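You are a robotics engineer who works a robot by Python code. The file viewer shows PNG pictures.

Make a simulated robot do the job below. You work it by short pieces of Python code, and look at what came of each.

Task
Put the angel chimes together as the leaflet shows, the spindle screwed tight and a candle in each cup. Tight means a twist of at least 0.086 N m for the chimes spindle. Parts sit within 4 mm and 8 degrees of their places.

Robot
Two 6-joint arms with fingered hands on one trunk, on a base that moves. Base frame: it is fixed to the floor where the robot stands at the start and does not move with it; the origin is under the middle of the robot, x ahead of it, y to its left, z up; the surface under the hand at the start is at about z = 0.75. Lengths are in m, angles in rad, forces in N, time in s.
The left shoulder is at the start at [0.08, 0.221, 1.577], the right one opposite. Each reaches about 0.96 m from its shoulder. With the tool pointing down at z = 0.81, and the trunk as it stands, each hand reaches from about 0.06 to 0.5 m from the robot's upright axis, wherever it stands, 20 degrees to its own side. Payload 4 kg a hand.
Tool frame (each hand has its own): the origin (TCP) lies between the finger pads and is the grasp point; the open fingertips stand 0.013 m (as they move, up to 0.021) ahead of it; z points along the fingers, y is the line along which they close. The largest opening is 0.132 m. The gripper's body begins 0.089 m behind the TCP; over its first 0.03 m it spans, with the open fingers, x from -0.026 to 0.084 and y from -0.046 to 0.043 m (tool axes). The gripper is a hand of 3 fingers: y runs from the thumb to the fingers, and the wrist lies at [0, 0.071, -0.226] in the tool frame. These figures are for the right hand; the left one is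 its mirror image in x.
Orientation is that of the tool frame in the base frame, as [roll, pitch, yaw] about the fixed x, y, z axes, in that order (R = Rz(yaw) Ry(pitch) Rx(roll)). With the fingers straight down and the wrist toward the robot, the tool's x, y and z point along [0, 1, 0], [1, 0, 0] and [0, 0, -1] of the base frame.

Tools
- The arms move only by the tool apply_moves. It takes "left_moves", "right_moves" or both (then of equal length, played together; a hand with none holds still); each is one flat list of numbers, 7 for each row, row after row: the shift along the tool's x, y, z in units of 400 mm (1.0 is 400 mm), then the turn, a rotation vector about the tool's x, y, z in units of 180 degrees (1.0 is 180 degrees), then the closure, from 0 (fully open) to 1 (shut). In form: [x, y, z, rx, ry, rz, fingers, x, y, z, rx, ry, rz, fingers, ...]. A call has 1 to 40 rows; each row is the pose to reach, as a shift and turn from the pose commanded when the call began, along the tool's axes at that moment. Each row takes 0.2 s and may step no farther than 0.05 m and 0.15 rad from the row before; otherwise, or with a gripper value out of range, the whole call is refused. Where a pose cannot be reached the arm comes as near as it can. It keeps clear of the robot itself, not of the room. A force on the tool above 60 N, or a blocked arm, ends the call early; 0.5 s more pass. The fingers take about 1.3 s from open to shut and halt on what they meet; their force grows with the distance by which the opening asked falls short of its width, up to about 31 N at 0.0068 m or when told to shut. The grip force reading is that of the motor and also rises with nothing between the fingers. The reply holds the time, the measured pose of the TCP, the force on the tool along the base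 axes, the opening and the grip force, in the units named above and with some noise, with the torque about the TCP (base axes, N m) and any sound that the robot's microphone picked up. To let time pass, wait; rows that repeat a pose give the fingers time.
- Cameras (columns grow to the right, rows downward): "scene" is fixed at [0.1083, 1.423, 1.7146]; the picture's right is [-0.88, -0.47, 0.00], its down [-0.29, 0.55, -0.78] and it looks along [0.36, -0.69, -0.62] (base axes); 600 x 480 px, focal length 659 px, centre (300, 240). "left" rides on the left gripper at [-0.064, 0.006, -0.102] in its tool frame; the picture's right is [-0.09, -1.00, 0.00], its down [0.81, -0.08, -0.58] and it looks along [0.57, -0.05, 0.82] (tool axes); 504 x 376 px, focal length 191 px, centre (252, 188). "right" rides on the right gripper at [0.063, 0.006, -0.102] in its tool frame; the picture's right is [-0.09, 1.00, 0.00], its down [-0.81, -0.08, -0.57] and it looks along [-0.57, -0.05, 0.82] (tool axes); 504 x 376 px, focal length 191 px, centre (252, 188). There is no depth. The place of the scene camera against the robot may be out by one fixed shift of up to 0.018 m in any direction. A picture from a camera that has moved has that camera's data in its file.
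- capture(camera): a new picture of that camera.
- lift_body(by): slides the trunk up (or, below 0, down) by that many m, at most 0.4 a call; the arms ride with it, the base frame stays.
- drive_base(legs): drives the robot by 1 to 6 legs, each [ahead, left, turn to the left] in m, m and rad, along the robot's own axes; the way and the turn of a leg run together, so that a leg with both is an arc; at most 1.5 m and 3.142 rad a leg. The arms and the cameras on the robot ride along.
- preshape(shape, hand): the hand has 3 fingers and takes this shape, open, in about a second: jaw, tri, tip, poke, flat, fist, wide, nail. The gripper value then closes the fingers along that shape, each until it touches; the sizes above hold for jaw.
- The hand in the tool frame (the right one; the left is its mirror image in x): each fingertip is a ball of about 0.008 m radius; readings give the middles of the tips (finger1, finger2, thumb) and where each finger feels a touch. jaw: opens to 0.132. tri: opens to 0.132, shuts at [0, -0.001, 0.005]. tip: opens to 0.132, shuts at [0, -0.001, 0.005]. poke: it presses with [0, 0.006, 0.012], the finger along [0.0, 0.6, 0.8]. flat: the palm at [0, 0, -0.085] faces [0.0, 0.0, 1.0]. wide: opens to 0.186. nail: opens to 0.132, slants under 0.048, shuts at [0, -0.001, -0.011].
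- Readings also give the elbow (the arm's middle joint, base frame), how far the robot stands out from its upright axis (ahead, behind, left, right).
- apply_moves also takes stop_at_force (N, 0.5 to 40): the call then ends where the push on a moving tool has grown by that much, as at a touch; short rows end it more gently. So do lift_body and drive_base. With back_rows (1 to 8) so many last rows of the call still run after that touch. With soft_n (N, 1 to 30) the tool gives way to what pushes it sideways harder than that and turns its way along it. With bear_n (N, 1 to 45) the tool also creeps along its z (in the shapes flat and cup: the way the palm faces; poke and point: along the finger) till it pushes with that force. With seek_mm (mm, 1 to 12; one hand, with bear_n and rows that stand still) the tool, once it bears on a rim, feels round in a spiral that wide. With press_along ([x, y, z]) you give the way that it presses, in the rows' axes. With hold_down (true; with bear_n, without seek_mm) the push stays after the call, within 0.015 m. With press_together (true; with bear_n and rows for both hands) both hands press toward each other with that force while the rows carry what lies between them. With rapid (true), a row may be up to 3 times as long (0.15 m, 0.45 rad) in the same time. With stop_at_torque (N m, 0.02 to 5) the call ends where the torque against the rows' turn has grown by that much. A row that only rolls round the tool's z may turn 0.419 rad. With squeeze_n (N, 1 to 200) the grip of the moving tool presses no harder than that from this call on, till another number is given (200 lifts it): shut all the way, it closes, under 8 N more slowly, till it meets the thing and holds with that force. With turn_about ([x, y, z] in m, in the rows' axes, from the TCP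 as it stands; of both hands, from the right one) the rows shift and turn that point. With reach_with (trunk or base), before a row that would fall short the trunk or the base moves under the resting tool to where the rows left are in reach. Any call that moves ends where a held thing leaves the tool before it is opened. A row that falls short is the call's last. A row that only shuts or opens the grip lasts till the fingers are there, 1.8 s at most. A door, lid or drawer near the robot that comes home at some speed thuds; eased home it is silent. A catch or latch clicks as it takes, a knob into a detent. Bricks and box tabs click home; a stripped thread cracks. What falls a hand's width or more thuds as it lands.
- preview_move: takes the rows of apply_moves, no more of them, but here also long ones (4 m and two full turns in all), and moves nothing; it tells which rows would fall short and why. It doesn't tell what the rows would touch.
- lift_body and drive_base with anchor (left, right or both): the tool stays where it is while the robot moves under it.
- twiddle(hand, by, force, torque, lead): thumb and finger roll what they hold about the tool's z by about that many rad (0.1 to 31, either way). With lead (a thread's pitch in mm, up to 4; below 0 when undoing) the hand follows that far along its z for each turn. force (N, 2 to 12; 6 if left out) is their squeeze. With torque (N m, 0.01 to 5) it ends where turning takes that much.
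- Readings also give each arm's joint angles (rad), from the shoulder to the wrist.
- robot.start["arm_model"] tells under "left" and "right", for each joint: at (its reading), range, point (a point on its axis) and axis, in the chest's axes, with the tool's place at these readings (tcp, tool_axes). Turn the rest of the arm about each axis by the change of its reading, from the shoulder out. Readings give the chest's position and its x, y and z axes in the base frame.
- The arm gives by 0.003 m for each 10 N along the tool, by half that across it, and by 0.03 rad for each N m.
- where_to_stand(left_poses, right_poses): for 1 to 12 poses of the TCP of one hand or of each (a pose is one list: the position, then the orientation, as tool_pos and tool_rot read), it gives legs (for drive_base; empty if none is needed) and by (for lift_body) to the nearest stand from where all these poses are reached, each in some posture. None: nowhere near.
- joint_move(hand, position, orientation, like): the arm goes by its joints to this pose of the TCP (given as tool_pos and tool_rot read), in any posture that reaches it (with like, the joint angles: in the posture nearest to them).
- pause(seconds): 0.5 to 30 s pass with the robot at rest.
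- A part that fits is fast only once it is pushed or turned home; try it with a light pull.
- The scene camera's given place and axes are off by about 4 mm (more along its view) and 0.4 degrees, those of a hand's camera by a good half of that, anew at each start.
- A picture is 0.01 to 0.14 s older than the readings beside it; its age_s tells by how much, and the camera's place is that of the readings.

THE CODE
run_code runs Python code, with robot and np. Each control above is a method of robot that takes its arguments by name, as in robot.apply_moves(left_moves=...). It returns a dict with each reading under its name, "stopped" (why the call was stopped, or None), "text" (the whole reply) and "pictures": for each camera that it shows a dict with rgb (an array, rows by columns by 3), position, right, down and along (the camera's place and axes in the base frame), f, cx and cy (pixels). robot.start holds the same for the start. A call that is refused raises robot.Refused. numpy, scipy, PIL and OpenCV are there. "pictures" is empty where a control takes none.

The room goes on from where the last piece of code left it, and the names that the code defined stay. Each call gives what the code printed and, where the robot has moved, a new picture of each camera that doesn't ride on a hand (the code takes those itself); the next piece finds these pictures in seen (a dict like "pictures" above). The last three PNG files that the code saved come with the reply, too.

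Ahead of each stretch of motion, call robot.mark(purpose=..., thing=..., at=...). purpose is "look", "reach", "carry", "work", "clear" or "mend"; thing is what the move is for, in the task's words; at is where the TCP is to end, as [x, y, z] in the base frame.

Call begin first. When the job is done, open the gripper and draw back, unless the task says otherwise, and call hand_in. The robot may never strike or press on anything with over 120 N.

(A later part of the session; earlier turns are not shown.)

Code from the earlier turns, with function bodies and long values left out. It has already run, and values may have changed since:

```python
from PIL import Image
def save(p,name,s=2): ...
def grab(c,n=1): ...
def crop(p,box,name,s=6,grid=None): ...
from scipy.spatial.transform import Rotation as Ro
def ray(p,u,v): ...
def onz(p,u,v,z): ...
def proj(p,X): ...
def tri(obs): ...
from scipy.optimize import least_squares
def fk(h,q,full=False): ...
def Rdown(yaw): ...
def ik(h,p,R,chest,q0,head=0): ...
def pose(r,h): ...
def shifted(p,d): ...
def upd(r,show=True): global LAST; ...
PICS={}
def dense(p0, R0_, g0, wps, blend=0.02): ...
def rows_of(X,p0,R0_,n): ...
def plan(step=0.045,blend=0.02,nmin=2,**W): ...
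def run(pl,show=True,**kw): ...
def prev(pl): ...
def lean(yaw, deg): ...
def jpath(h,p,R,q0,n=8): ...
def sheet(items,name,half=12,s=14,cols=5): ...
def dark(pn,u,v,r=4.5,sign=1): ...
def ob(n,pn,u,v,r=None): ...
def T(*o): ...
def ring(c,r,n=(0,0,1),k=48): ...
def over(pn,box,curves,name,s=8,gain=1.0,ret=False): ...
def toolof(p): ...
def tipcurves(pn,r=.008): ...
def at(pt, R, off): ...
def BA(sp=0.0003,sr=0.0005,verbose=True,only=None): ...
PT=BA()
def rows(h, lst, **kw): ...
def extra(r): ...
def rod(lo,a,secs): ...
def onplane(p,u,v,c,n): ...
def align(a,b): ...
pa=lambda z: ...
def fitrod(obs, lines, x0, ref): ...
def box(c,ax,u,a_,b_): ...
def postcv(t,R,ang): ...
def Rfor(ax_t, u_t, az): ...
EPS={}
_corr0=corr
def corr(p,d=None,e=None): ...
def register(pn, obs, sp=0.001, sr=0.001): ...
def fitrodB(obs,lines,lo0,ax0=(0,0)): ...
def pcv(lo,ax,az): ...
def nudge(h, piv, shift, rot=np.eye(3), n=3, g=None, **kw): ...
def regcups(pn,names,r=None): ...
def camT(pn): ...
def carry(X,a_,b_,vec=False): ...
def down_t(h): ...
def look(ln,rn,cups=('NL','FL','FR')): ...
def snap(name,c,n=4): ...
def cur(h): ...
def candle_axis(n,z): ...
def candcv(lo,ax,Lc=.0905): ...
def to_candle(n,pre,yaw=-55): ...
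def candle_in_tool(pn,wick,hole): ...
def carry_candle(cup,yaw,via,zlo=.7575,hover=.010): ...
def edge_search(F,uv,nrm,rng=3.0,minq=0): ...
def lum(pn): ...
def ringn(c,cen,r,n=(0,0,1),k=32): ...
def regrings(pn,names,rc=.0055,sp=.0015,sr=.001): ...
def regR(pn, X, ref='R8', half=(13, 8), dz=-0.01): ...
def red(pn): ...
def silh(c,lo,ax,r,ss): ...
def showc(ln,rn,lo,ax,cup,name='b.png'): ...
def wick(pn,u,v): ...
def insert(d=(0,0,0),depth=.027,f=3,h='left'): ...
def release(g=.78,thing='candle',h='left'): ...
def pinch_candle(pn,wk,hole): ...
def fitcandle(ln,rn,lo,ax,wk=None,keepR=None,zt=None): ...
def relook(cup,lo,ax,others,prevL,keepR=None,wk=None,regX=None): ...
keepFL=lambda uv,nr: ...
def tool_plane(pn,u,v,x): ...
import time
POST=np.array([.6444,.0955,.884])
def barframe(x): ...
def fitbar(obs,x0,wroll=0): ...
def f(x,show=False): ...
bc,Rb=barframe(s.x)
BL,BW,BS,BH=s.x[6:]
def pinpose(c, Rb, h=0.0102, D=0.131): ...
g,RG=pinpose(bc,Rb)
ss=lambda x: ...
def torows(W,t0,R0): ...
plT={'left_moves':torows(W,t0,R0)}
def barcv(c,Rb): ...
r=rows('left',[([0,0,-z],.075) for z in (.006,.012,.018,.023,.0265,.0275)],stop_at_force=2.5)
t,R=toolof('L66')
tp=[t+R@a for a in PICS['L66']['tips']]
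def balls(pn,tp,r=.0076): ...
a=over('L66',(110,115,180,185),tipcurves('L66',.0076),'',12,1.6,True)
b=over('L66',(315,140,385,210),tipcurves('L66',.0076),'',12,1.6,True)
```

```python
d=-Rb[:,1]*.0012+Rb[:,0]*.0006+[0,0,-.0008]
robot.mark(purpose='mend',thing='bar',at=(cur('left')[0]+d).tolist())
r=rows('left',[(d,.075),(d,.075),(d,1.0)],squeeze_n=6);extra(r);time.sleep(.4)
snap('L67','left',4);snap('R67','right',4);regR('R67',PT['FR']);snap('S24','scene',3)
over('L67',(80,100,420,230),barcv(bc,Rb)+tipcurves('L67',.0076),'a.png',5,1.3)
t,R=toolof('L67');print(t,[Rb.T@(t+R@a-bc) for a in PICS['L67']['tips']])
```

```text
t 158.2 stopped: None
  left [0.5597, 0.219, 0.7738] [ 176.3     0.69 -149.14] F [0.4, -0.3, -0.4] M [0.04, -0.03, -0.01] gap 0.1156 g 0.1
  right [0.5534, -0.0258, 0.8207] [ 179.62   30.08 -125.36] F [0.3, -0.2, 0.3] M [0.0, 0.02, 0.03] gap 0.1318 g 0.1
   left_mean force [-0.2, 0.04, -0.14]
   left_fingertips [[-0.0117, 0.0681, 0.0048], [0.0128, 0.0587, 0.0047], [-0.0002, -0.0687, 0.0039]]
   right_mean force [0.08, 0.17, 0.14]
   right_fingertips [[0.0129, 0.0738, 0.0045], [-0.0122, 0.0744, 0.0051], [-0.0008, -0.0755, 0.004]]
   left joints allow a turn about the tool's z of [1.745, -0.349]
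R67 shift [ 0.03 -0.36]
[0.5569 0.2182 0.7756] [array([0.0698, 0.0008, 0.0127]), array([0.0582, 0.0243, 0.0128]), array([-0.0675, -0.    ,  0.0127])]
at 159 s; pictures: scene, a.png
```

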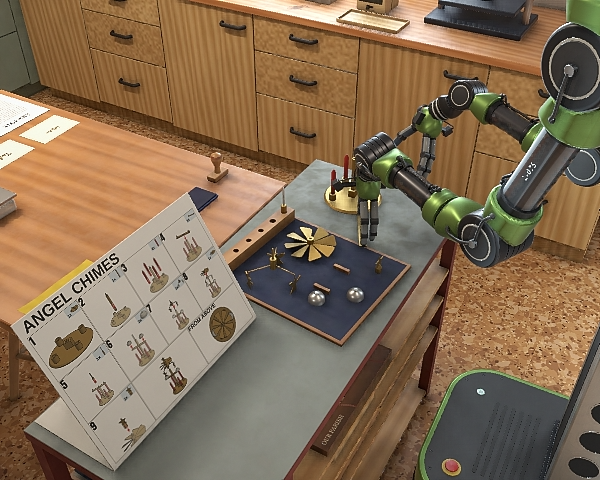

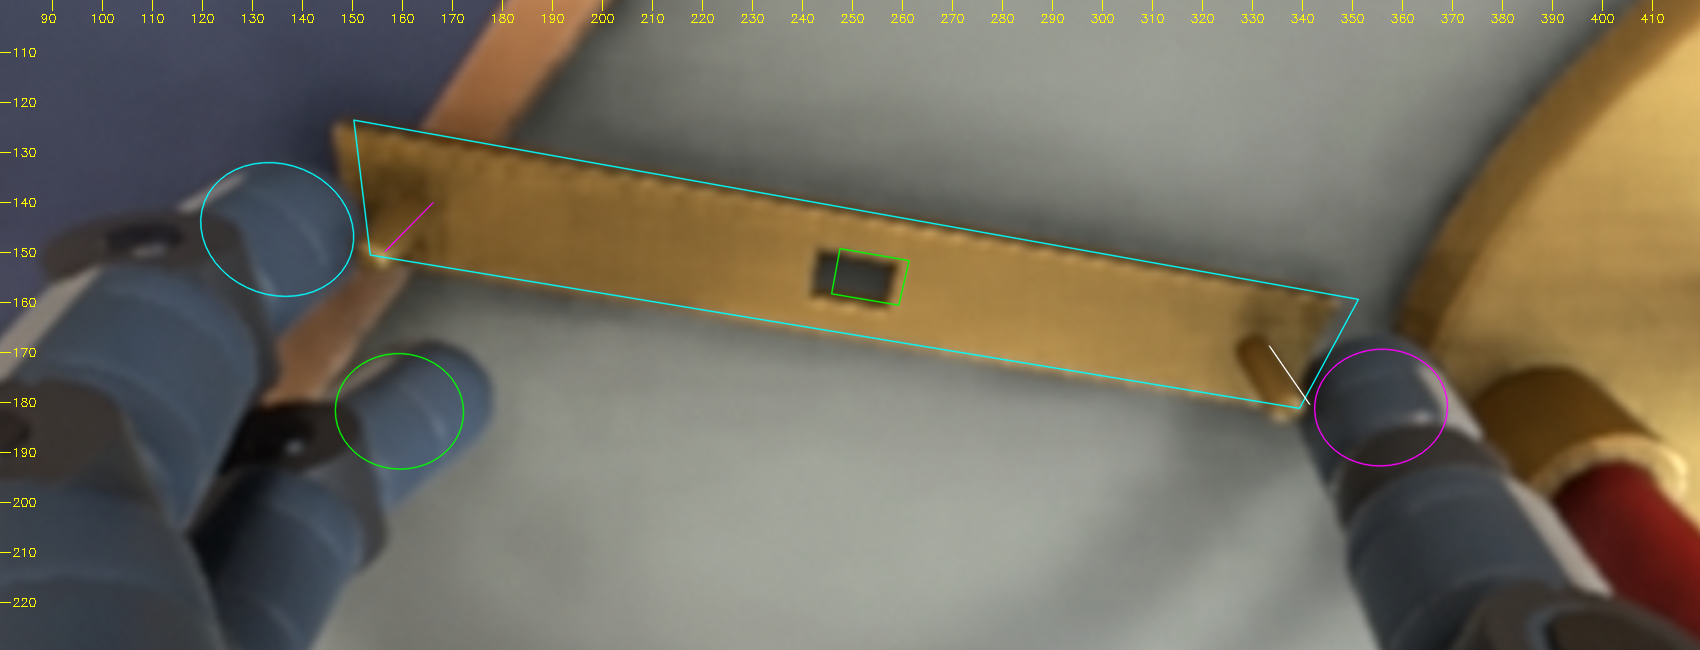

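```python
r=upd(robot.pause(seconds=1.5));extra(r)
snap('L68','left',3)
over('L68',(80,100,420,230),barcv(bc,Rb)+tipcurves('L68',.0076),'a.png',5,1.3)
```

```text
t 162.8 stopped: None
  left [0.5598, 0.2189, 0.7737] [ 176.24    0.69 -149.14] F [-0.1, -0.3, 0.3] M [-0.01, 0.03, 0.0] gap 0.0844 g 6.0
  right [0.5534, -0.0258, 0.8206] [ 179.62   30.08 -125.36] F [0.3, 0.0, -0.3] M [-0.02, -0.03, 0.01] gap 0.1318 g 0.1
   left_mean force [-0.06, 0.14, 0.39]
   left_fingertips [[-0.0122, 0.0676, 0.0049], [0.0115, 0.0031, -0.0119], [0.0008, -0.0655, 0.0045]]
   left_touch [[-0.0111, 0.061, 0.004], None, [0.0004, -0.0587, 0.0027]]
   right_mean force [-0.11, -0.18, -0.06]
   right_fingertips [[0.0129, 0.0738, 0.0045], [-0.0122, 0.0744, 0.0051], [-0.0008, -0.0755, 0.004]]
at 163 s; pictures: scene, a.png
```

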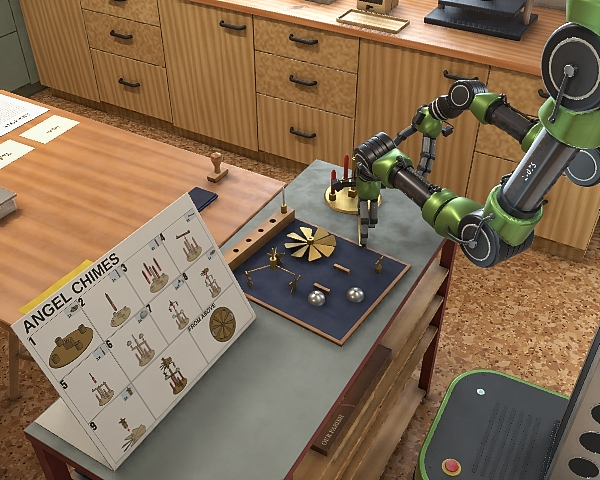

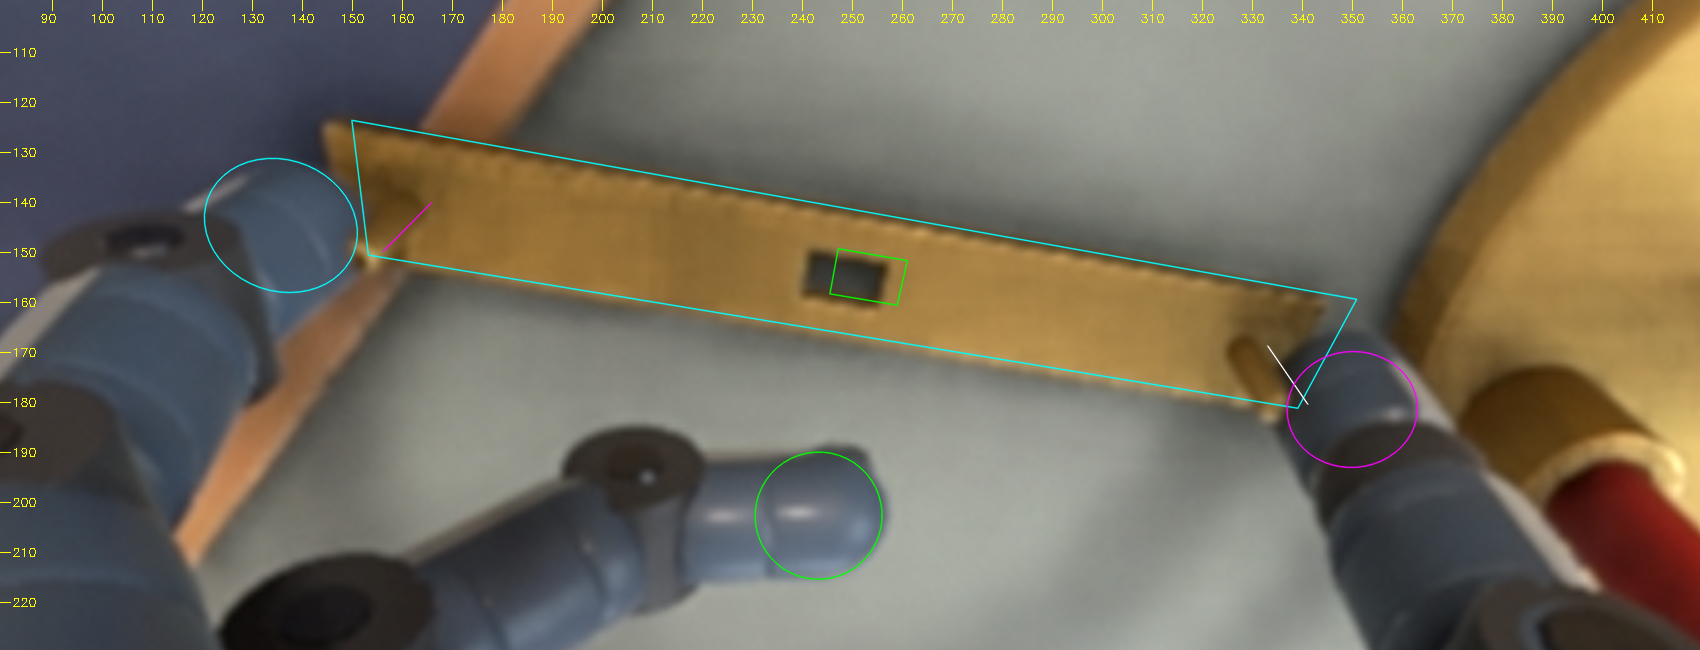

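```python
a=over('L68',(70,115,180,225),tipcurves('L68',.0076),'',7,1.6,True)
b=over('L68',(310,140,420,250),tipcurves('L68',.0087),'',7,1.6,True)
Image.fromarray(np.hstack([a,b])).save('a.png')
snap('R68','right',4);regR('R68',PT['FR'])
crop(PICS['R68'],(285,175,365,275),'c.png',10,10)
print(tool_plane('L68',112,147.5,-.021),tool_plane('L68',207.5,193,.003))
def bar_in_tool(pn,obs,x0):
    p=_corr0(pn);t,R=toolof(pn)
    def f(x):
        c,Rq=x[:3],Ro.from_rotvec(x[3:]).as_matrix()@x0[1];e=[]
        for P_,u,v in obs: e+=list(proj(p,t+R@(c+Rq@np.array(P_)))-[u,v])
        return np.r_[e,x[3:]/.15]
    s=least_squares(f,np.r_[x0[0],0,0,0],x_scale=[1e-3]*3+[1e-2]*3);print(s.fun.round(1));return s.x[:3],Ro.from_rotvec(s.x[3:]).as_matrix()@x0[1]
t,R=toolof('L68');X0=(R.T@(bc-t),R.T@Rb)
crop(PICS['L68'],(135,115,355,195),'b.png',7,10)
```

```text
R68 shift [ 0.04 -0.37]
[-0.021   0.0651 -0.0184] [ 0.003   0.0233 -0.016 ]
at 163 s; pictures: a.png, c.png, b.png
```

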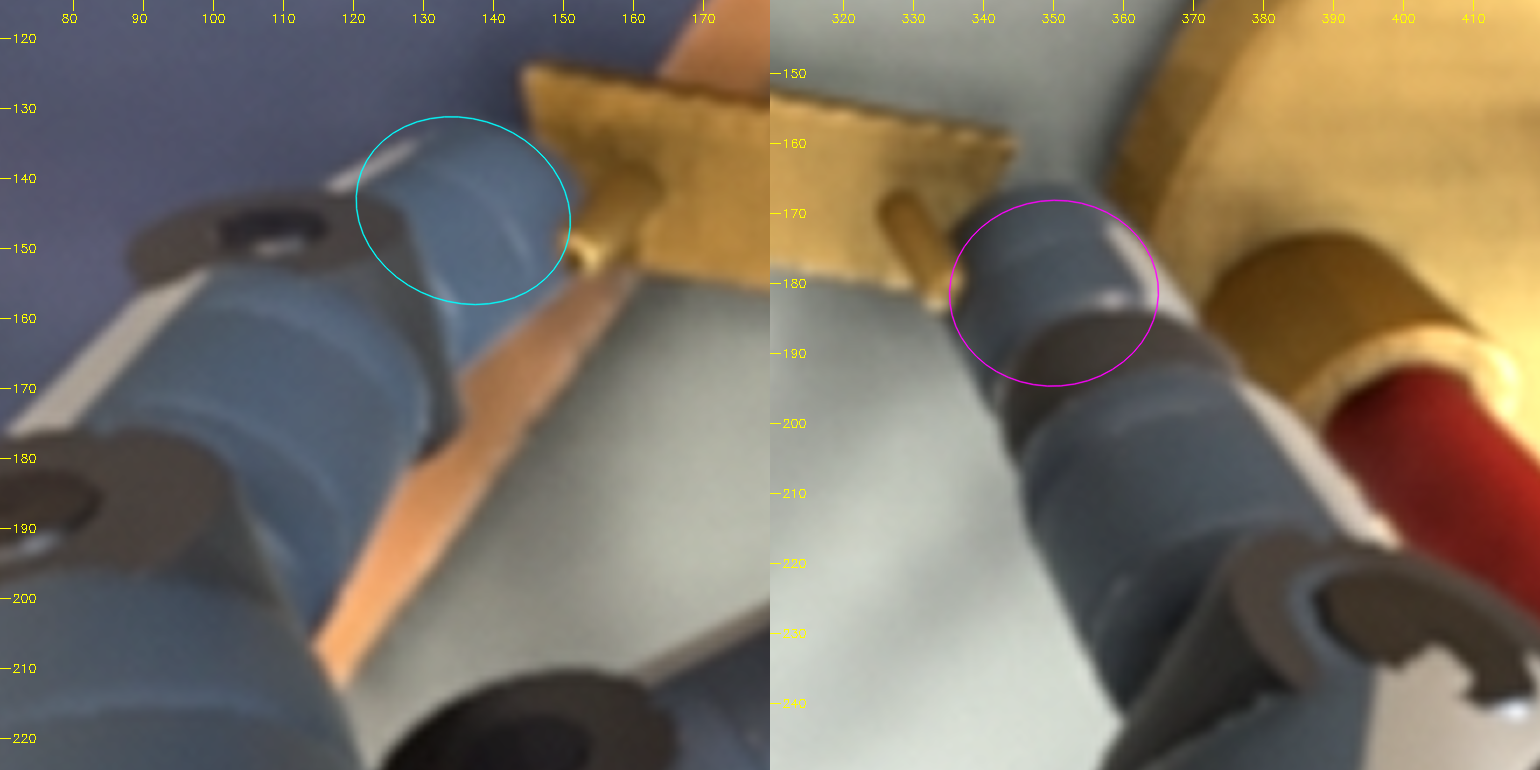

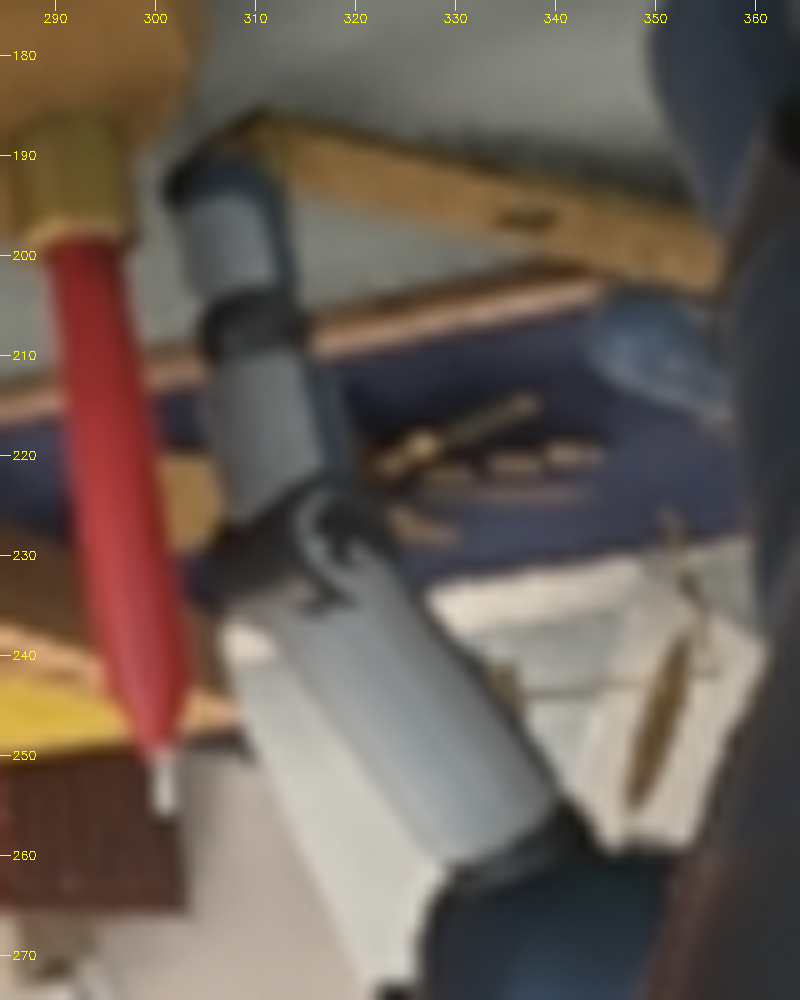

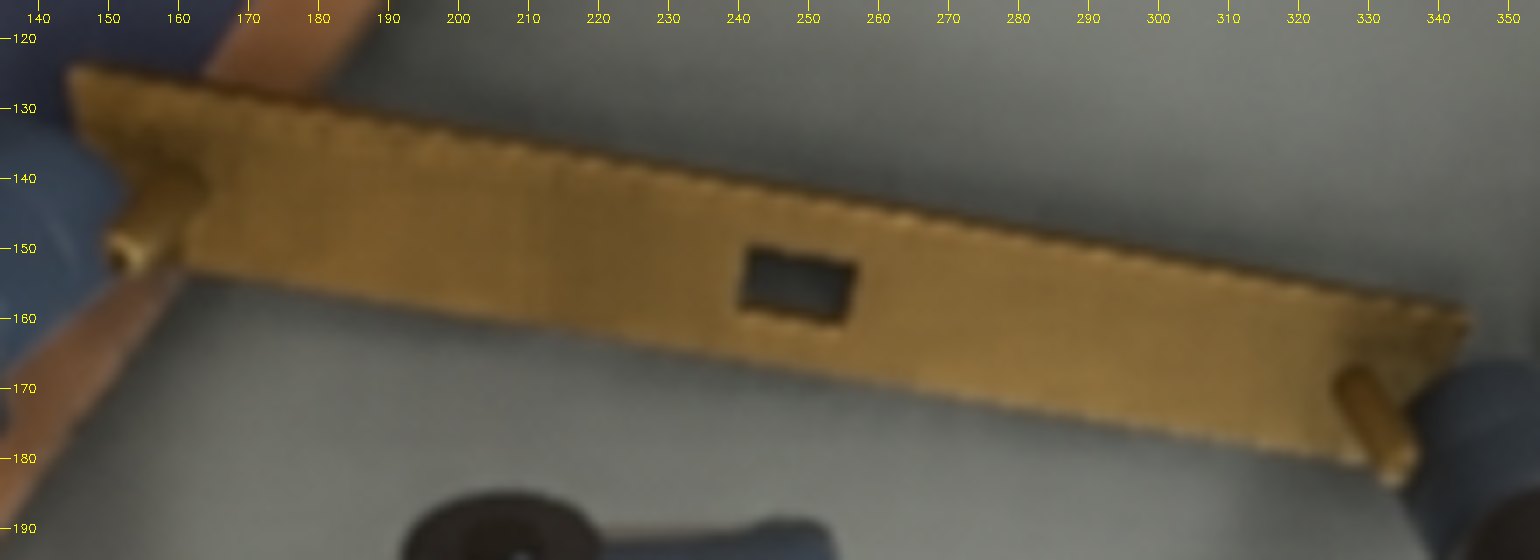

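```python
robot.mark(purpose='carry',thing='bar',at=[.6444,.0955,.888])
r=rows('left',[([0,0,z],1.0) for z in (.003,.009,.017,.025,.030)]);extra(r);time.sleep(.5)
snap('L69','left',3)
a=over('L68',(135,115,355,195),[],'',7,1.3,True);b=over('L69',(135,115,355,195),[],'',7,1.3,True);Image.fromarray(np.vstack([a,b])).save('a.png')
```

```text
t 164.2 stopped: None
  left [0.5596, 0.2178, 0.8031] [ 176.3     0.74 -149.14] F [-0.8, 0.4, -0.9] M [0.02, -0.01, 0.02] gap 0.0843 g 5.9
  right [0.5534, -0.0258, 0.8206] [ 179.62   30.08 -125.36] F [0.8, -0.2, 0.1] M [0.01, 0.04, -0.01] gap 0.1318 g 0.1
   left_fingertips [[-0.0122, 0.0676, 0.0049], [0.012, 0.0013, -0.0124], [0.0008, -0.0655, 0.0045]]
   left_touch [[-0.0106, 0.0608, 0.0041], None, [0.0, -0.0579, 0.003]]
   right_fingertips [[0.0129, 0.0738, 0.0045], [-0.0122, 0.0744, 0.0051], [-0.0008, -0.0755, 0.004]]
   left joints allow a turn about the tool's z of [1.571, -0.349]
at 164 s; pictures: scene, a.png
```

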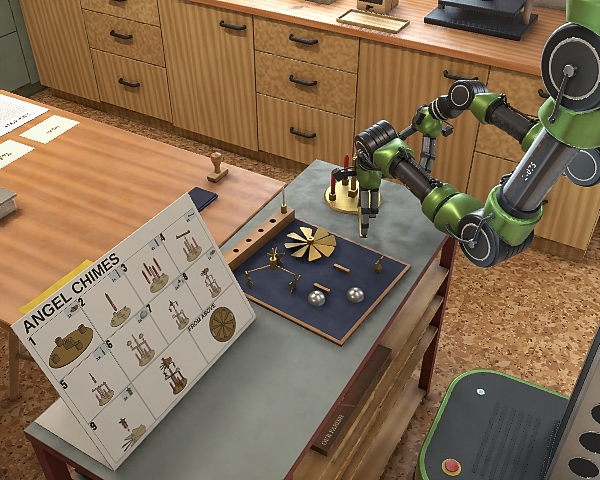

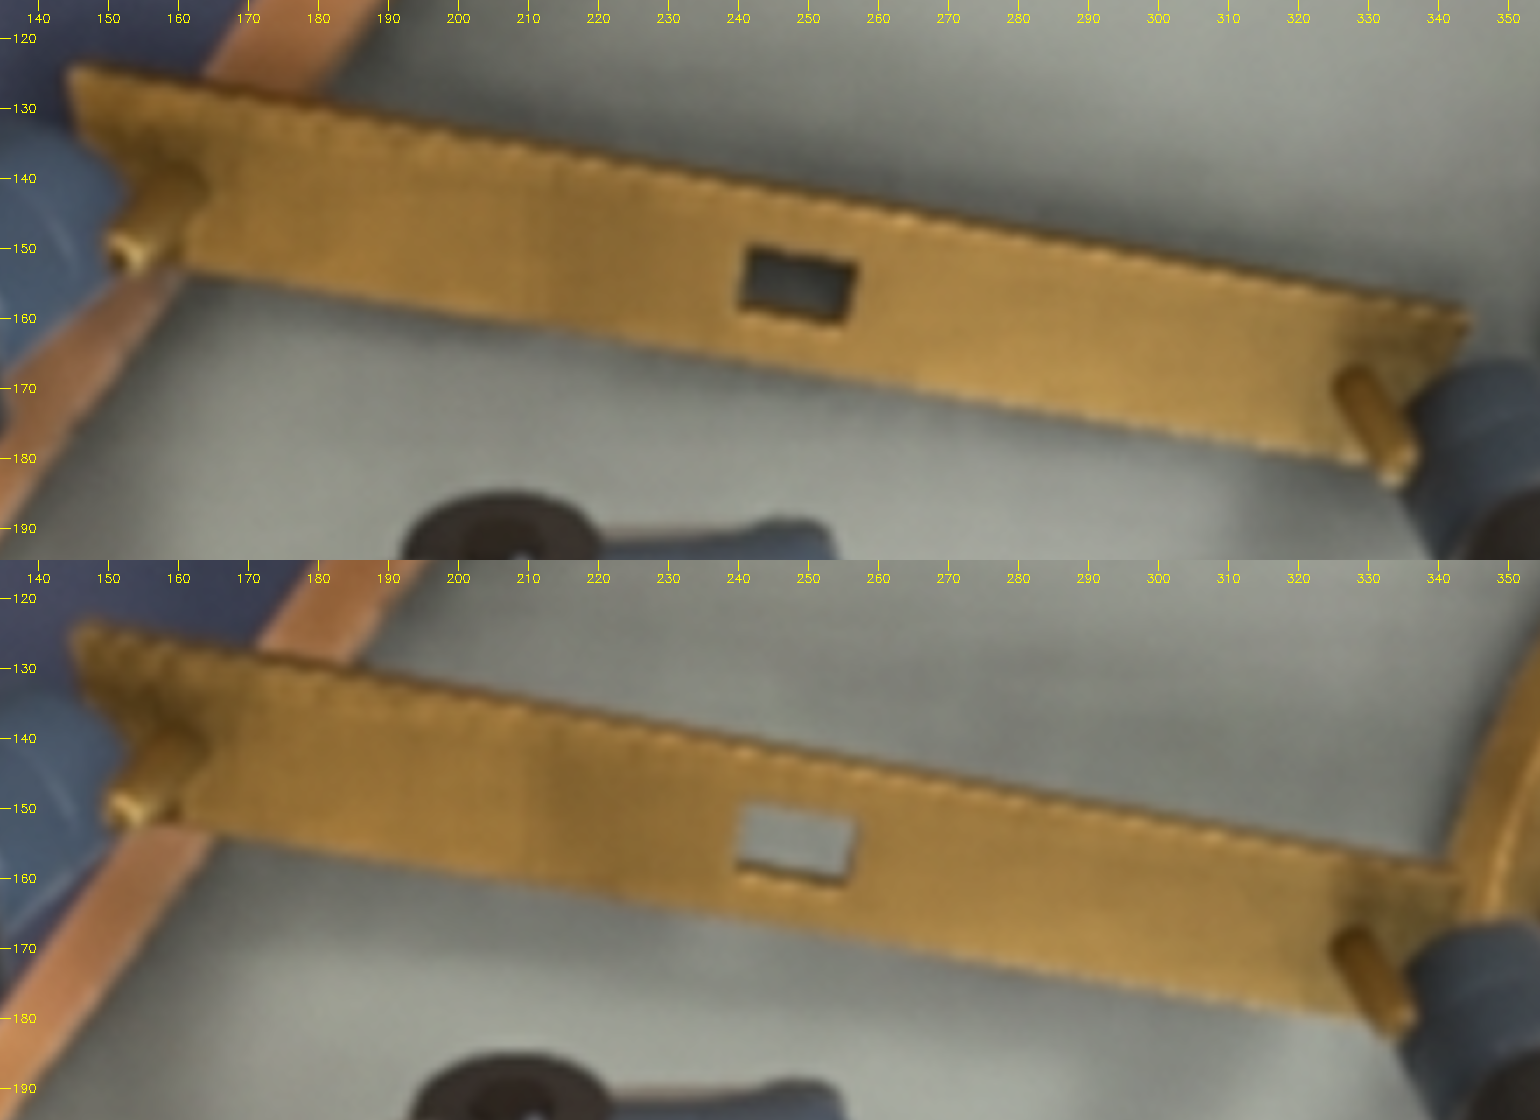

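```python
ob=[((0,0,0),248.2,155.4),((BL,-BW,0),144.5,124.5),((-BL,-BW,0),344.2,160),((BS,0,BH),153.3,150.4),((-BS,0,BH),334,180.2),((-BS,0,0),328.3,170.3),((BS,0,0),160.5,141.5)]
ct,Rt=bar_in_tool('L69',ob,X0);print(ct,X0[0],np.degrees(Ro.from_matrix(Rt@X0[1].T).as_rotvec()))
Rtar=Ro.from_euler('z',90.35,degrees=True).as_matrix()@Rt.T
t,R=cur('left');h=at(POST+[0,0,.018],Rtar,ct);print(h,np.degrees(Ro.from_matrix(Rtar).as_euler('xyz')))
robot.mark(purpose='carry',thing='bar',at=at([.6444,.0955,.873],Rtar,ct).tolist())
pl=plan(left=[(t+[-.003,.006,.075],R),(t+[.01,-.012,.122],R),(h+[-.02,.03,.010],Rtar),(h,Rtar)],step=.022,blend=.025)
r=prev(pl)
if 'every row' in r['text']:
    r=run(pl);extra(r);time.sleep(.6)
    snap('L70','left',4);snap('R70','right',4);regR('R70',PT['FR']);snap('S25','scene',4)
    crop(PICS['L70'],(100,50,400,280),'a.png',5,10)
    crop(PICS['R70'],(190,230,330,340),'b.png',10,10)
```

```text
[ 0.4  0.5  0.8  0.   0.   0.1 -1.6  0.3  0.8  0.5 -1.3 -1.1  0.8 -0.5 -0.1  0.   0.1]
[-0.0048  0.0016  0.018 ] [-0.0062 -0.0013  0.0171] [-1.1905  0.3806  0.5633]
[0.6396 0.0937 0.92  ] [-179.1387    0.4663 -173.9589]
[20] every row is in reach
left fingertips at the last pose, as now bent (base frame): [[0.645, 0.162, 0.914], [0.628, 0.095, 0.932], [0.647, 0.03, 0.916]]
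t 168.9 stopped: None
  left [0.6406, 0.0942, 0.9196] [-179.16    0.46 -173.61] F [-0.4, 0.4, -0.6] M [-0.01, -0.01, 0.0] gap 0.0841 g 6.2
  right [0.5534, -0.0259, 0.8206] [ 179.62   30.08 -125.36] F [0.4, 0.0, -0.7] M [0.0, -0.01, 0.0] gap 0.1318 g 0.0
   left_fingertips [[-0.0122, 0.0665, 0.0053], [0.012, 0.0013, -0.0124], [0.0008, -0.0655, 0.0045]]
   left_touch [[-0.0104, 0.0614, 0.0051], None, [0.0015, -0.0572, 0.0028]]
   right_fingertips [[0.0129, 0.0738, 0.0045], [-0.0122, 0.0744, 0.0051], [-0.0008, -0.0755, 0.004]]
   left joints allow a turn about the tool's z of [1.396, -0.698]
R70 shift [ 0.05 -0.23]
at 169 s; pictures: scene, a.png, b.png
```

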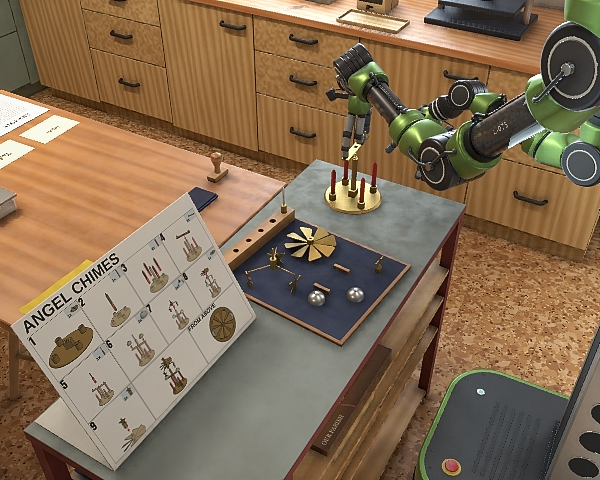

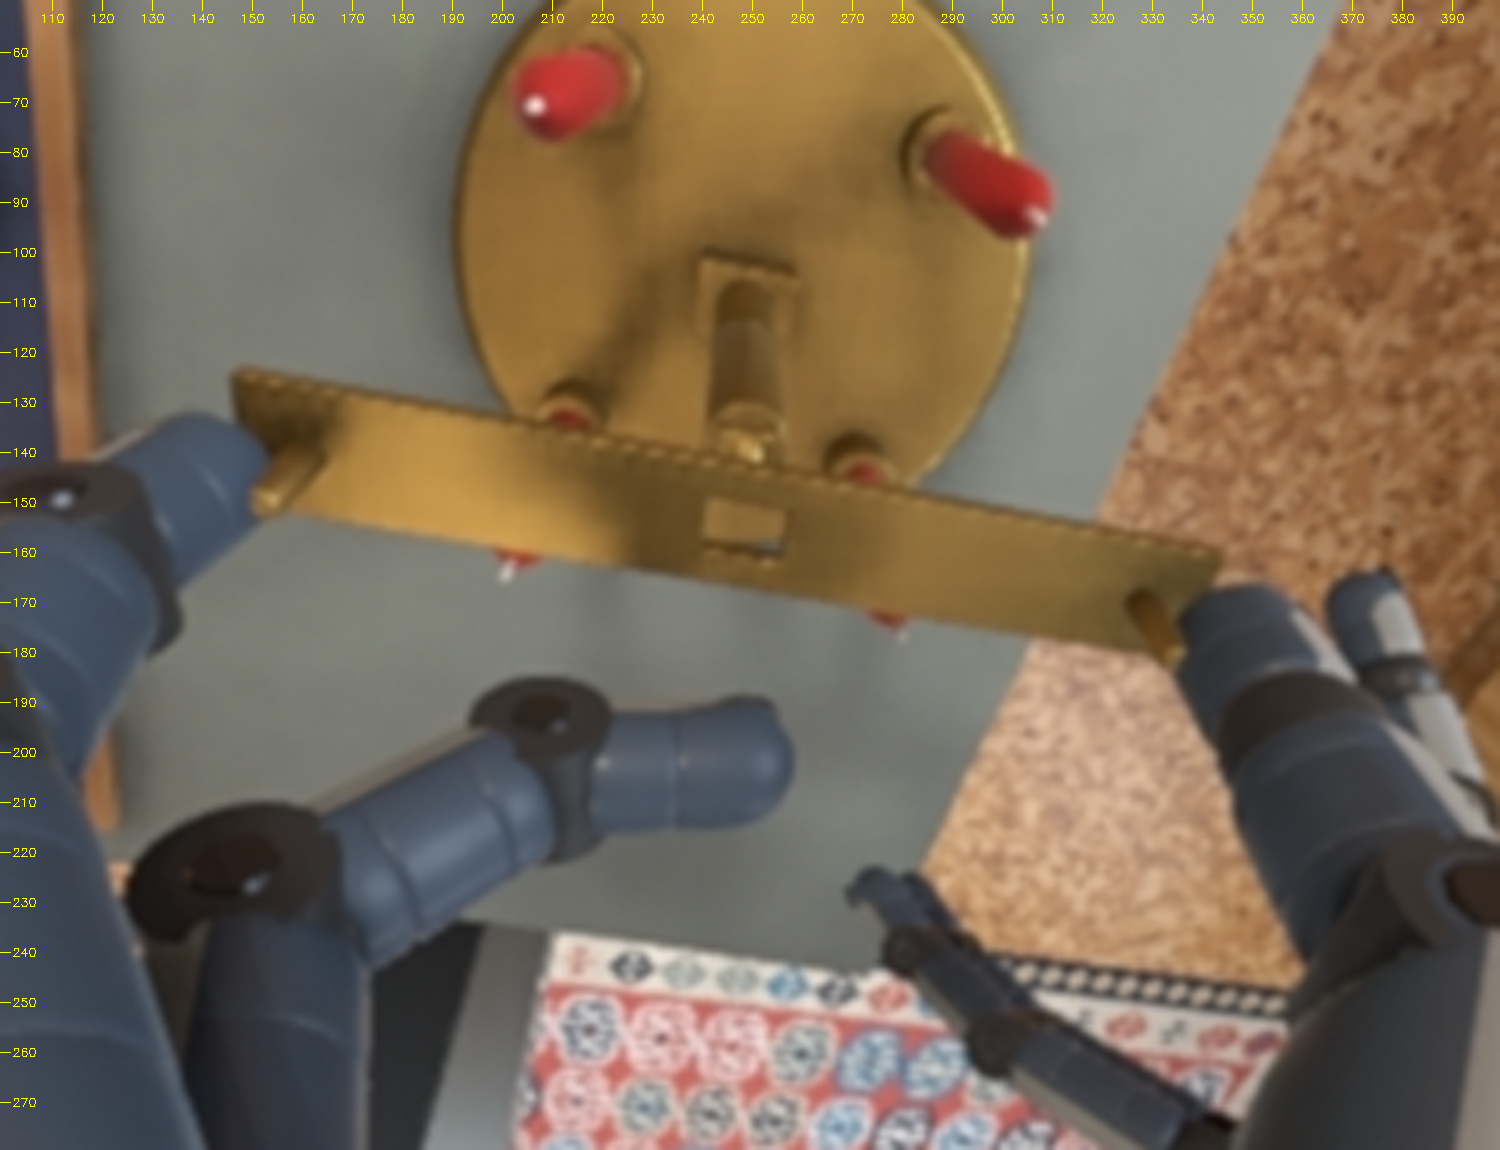

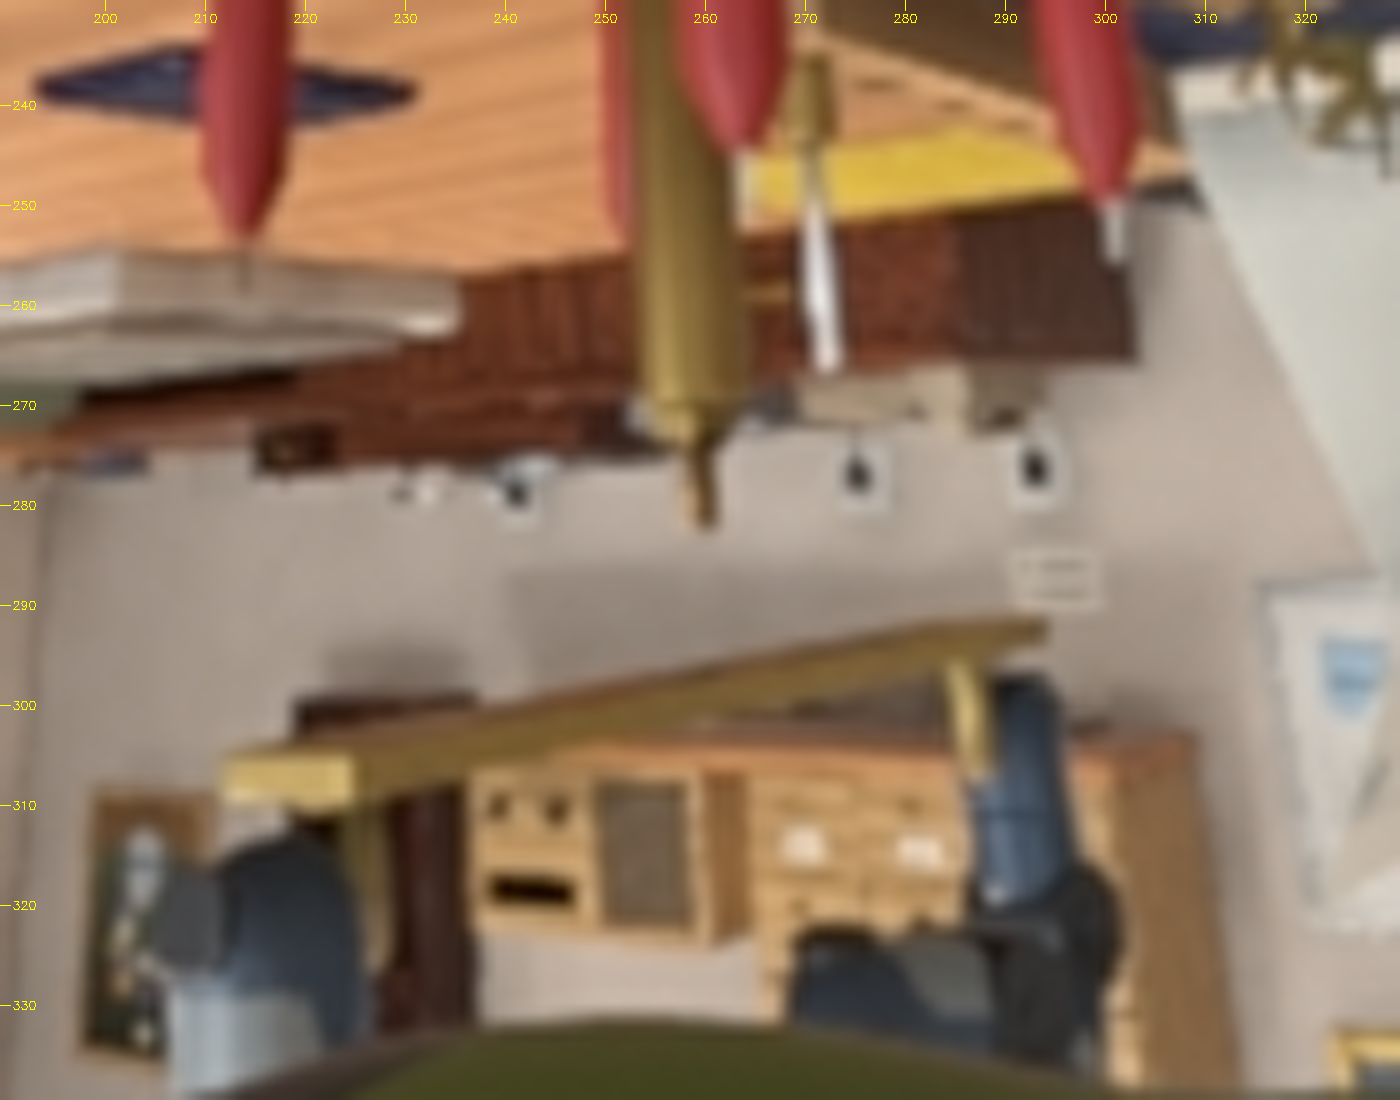

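```python
over('L70',(228,95,272,170),[],'a.png',14,1.25)
a=over('R70',(205,295,240,335),[],'',16,1.2,True);b=over('R70',(272,283,307,323),[],'',16,1.2,True);c_=over('R70',(245,262,280,302),[],'',16,1.2,True)
Image.fromarray(np.hstack([a,c_,b])).save('b.png')
a=over('L70',(138,116,178,160),[],'',16,1.4,True);b=over('L70',(314,148,354,192),[],'',16,1.4,True)
Image.fromarray(np.hstack([a,b])).save('c.png')
```

```text
at 169 s; pictures: a.png, b.png, c.png
```

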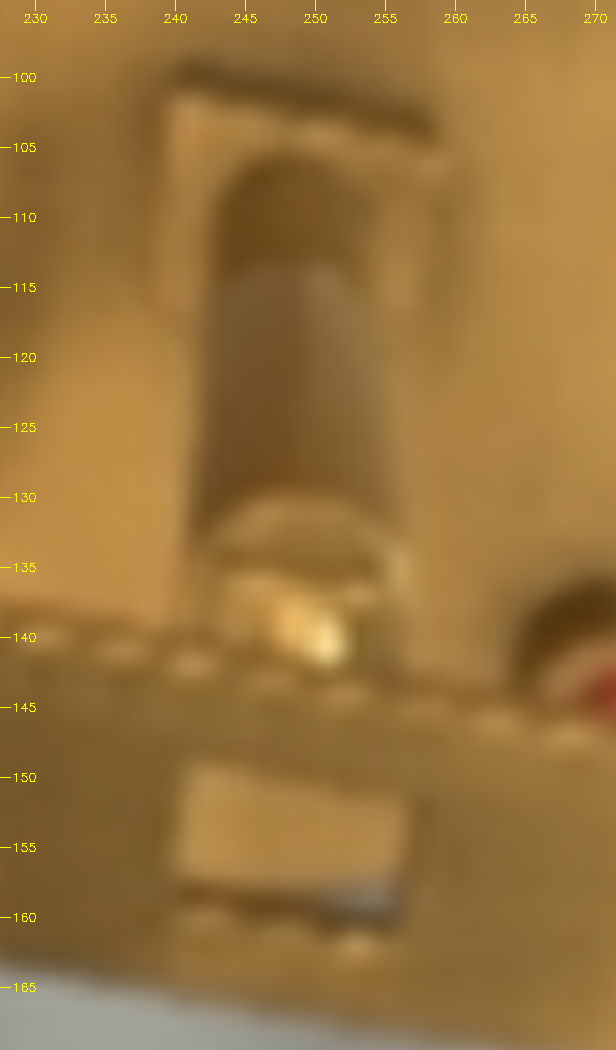

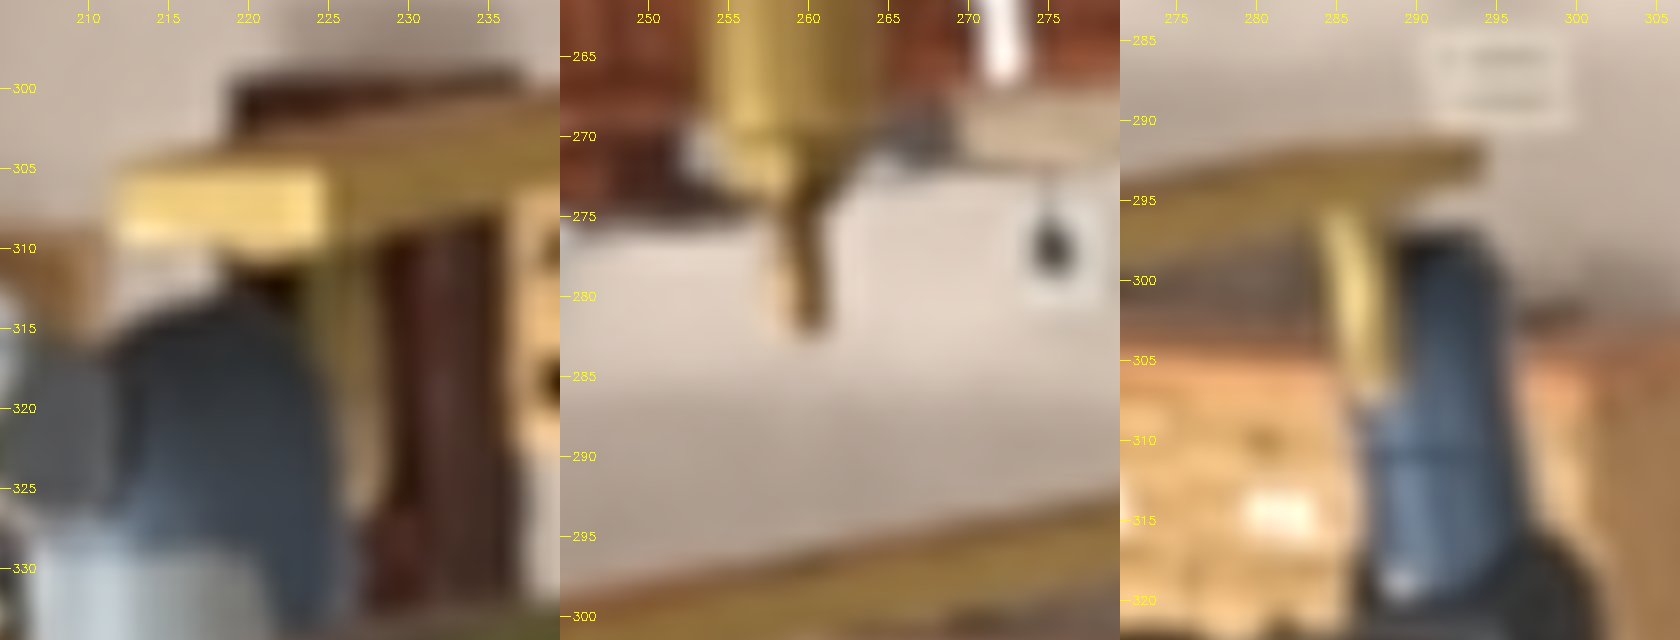

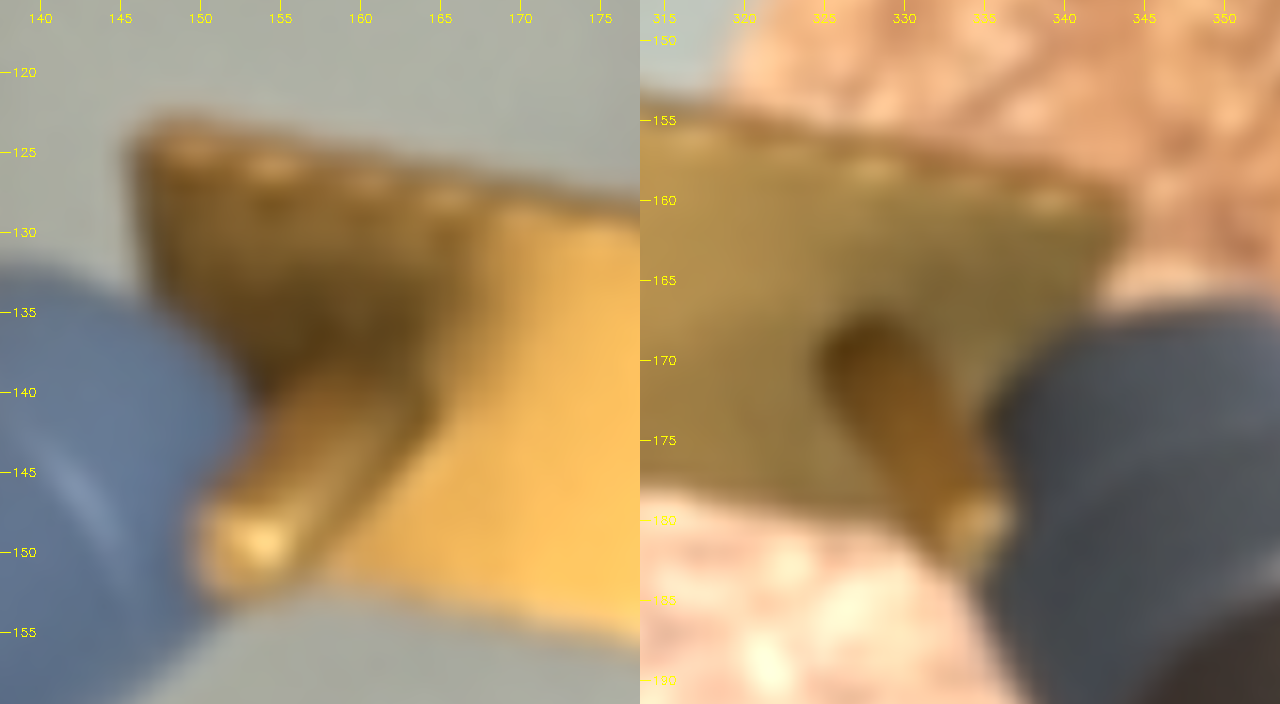

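```python
def fitBP(LN,RN,obL,lnL,obR,psL,psR,x0=None,show=True):
    t,R=toolof(LN)
    c0=t+R@ct;e0=Ro.from_matrix(R@Rt).as_euler('xyz')
    def f(x):
        c,Rb=barframe(x[:6]);pl_=_corr0(LN,None,x[6:12]);pr=corr(RN);P=x[12:15];L,W,S,H,TH=x[15:20];e=[]
        ax_=(P-PT_S)/np.linalg.norm(P-PT_S);D=dict(L=L,W=W,S=S,H=H,T=TH)
        for s_,u,v in obL: e+=list(proj(pl_,c+Rb@np.array(eval(s_,D)))-[u,v])
        for s_,u,v in obR: e+=list(proj(pr,c+Rb@np.array(eval(s_,D)))-[u,v])
        for u,v in lnL:
            A_,B_=proj(pl_,np.array([c+Rb@[L,W,0],c+Rb@[-L,W,0]]));d=(B_-A_)/np.linalg.norm(B_-A_);e.append(d[0]*(v-A_[1])-d[1]*(u-A_[0]))
        for s_,u,v in psL: e+=list(proj(pl_,P+ax_*s_ if np.isscalar(s_) else s_)-[u,v])
        for s_,u,v in psR: e+=list(proj(pr,P+ax_*s_)-[u,v])
        return np.r_[np.array(e)/.35,x[6:9]/.0015,x[9:12]/.003,(x[15:20]-[BL,BW,BS,BH,.0035])/.0007]
    s=least_squares(f,np.r_[c0,e0[0],-e0[1],e0[2],np.zeros(6),.6444,.0955,.870,BL,BW,BS,BH,.0035],x_scale=1e-3);x=s.x
    if show: print('res',(s.fun[:-11]*.35).round(1));print('bar',x[:3],np.degrees(x[3:6]),'eps',(x[6:12]*1e3).round(1),'post',x[12:15],'dims',x[15:])
    EPS[LN]=x[6:12];return barframe(x[:6])+(x[12:15],x[15:])
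PT_S=np.array([.6444,.0955,.7785])
obL=[('(L,-W,0)',145.5,124.7),('(-L,-W,0)',344.3,160.7),('(S,0,H)',152.8,149.8),('(S,0,0)',160.7,141.5),('(-S,0,H)',333.7,180.6),('(-S,0,0)',328,170),('(0,0,0)',248.3,155.2)]
obR=[('(-L,-W,-T)',211.8,305.2),('(-L,-W,0)',211.8,310.2),('(-L,W,-T)',225,305),('(-L,W,0)',225,310.2),('(L,W,-T)',294.2,291.5),('(L,W,0)',294.2,294),('(S,0,H)',287.3,307.7)]
c1,Rb1,P1,dm=fitBP('L70','R70',obL,[(177,156.2),(315,178.2)],obR,[(0,248.7,136.6),(PT_S,248.7,110.8)],[(0,258.9,270),(.014,259.6,282.7)])
BL,BW,BS,BH,BT=dm
uy=np.array([np.cos(np.radians(90.35)),np.sin(np.radians(90.35)),0]);Z=np.array([0,0,1.])
def postcv(P): return [ring(P,.00675),box(P+Z*.003,Z,uy,.0092,.0062),ring(P+Z*.014,.0025),box(PT_S,Z,uy,.022,.016)]
over('L70',(228,95,272,170),postcv(P1)+barcv(c1,Rb1)[:2],'a.png',14,1.25)
over('R70',(205,262,307,335),postcv(P1)+barcv(c1,Rb1),'b.png',14,1.25)
print('hole - stud',c1-P1)
```

```text
res [ 0.1 -0.1  0.2 -0.2 -0.5  0.5  0.4 -0.7  0.3  0.  -0.5 -0.4  0.1  0.7  0.2  0.   0.2 -0.2 -0.4  0.1 -0.3 -0.  -0.   0.   0.5  0.8  0.4 -0.6  0.5 -0.5 -0.3
  0.3  0.2 -0.1 -0.3  0.  -0.3 -0.1]
bar [0.6447 0.0965 0.9043] [-2.4623 -0.6928 90.5738] eps [-0.7 -0.2 -1.4  0.5 -0.6  4.6] post [0.6455 0.0966 0.8709] dims [0.0647 0.009  0.0565 0.0134 0.004 ]
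hole - stud [-0.0008 -0.0001  0.0334]
at 169 s; pictures: a.png, b.png
```

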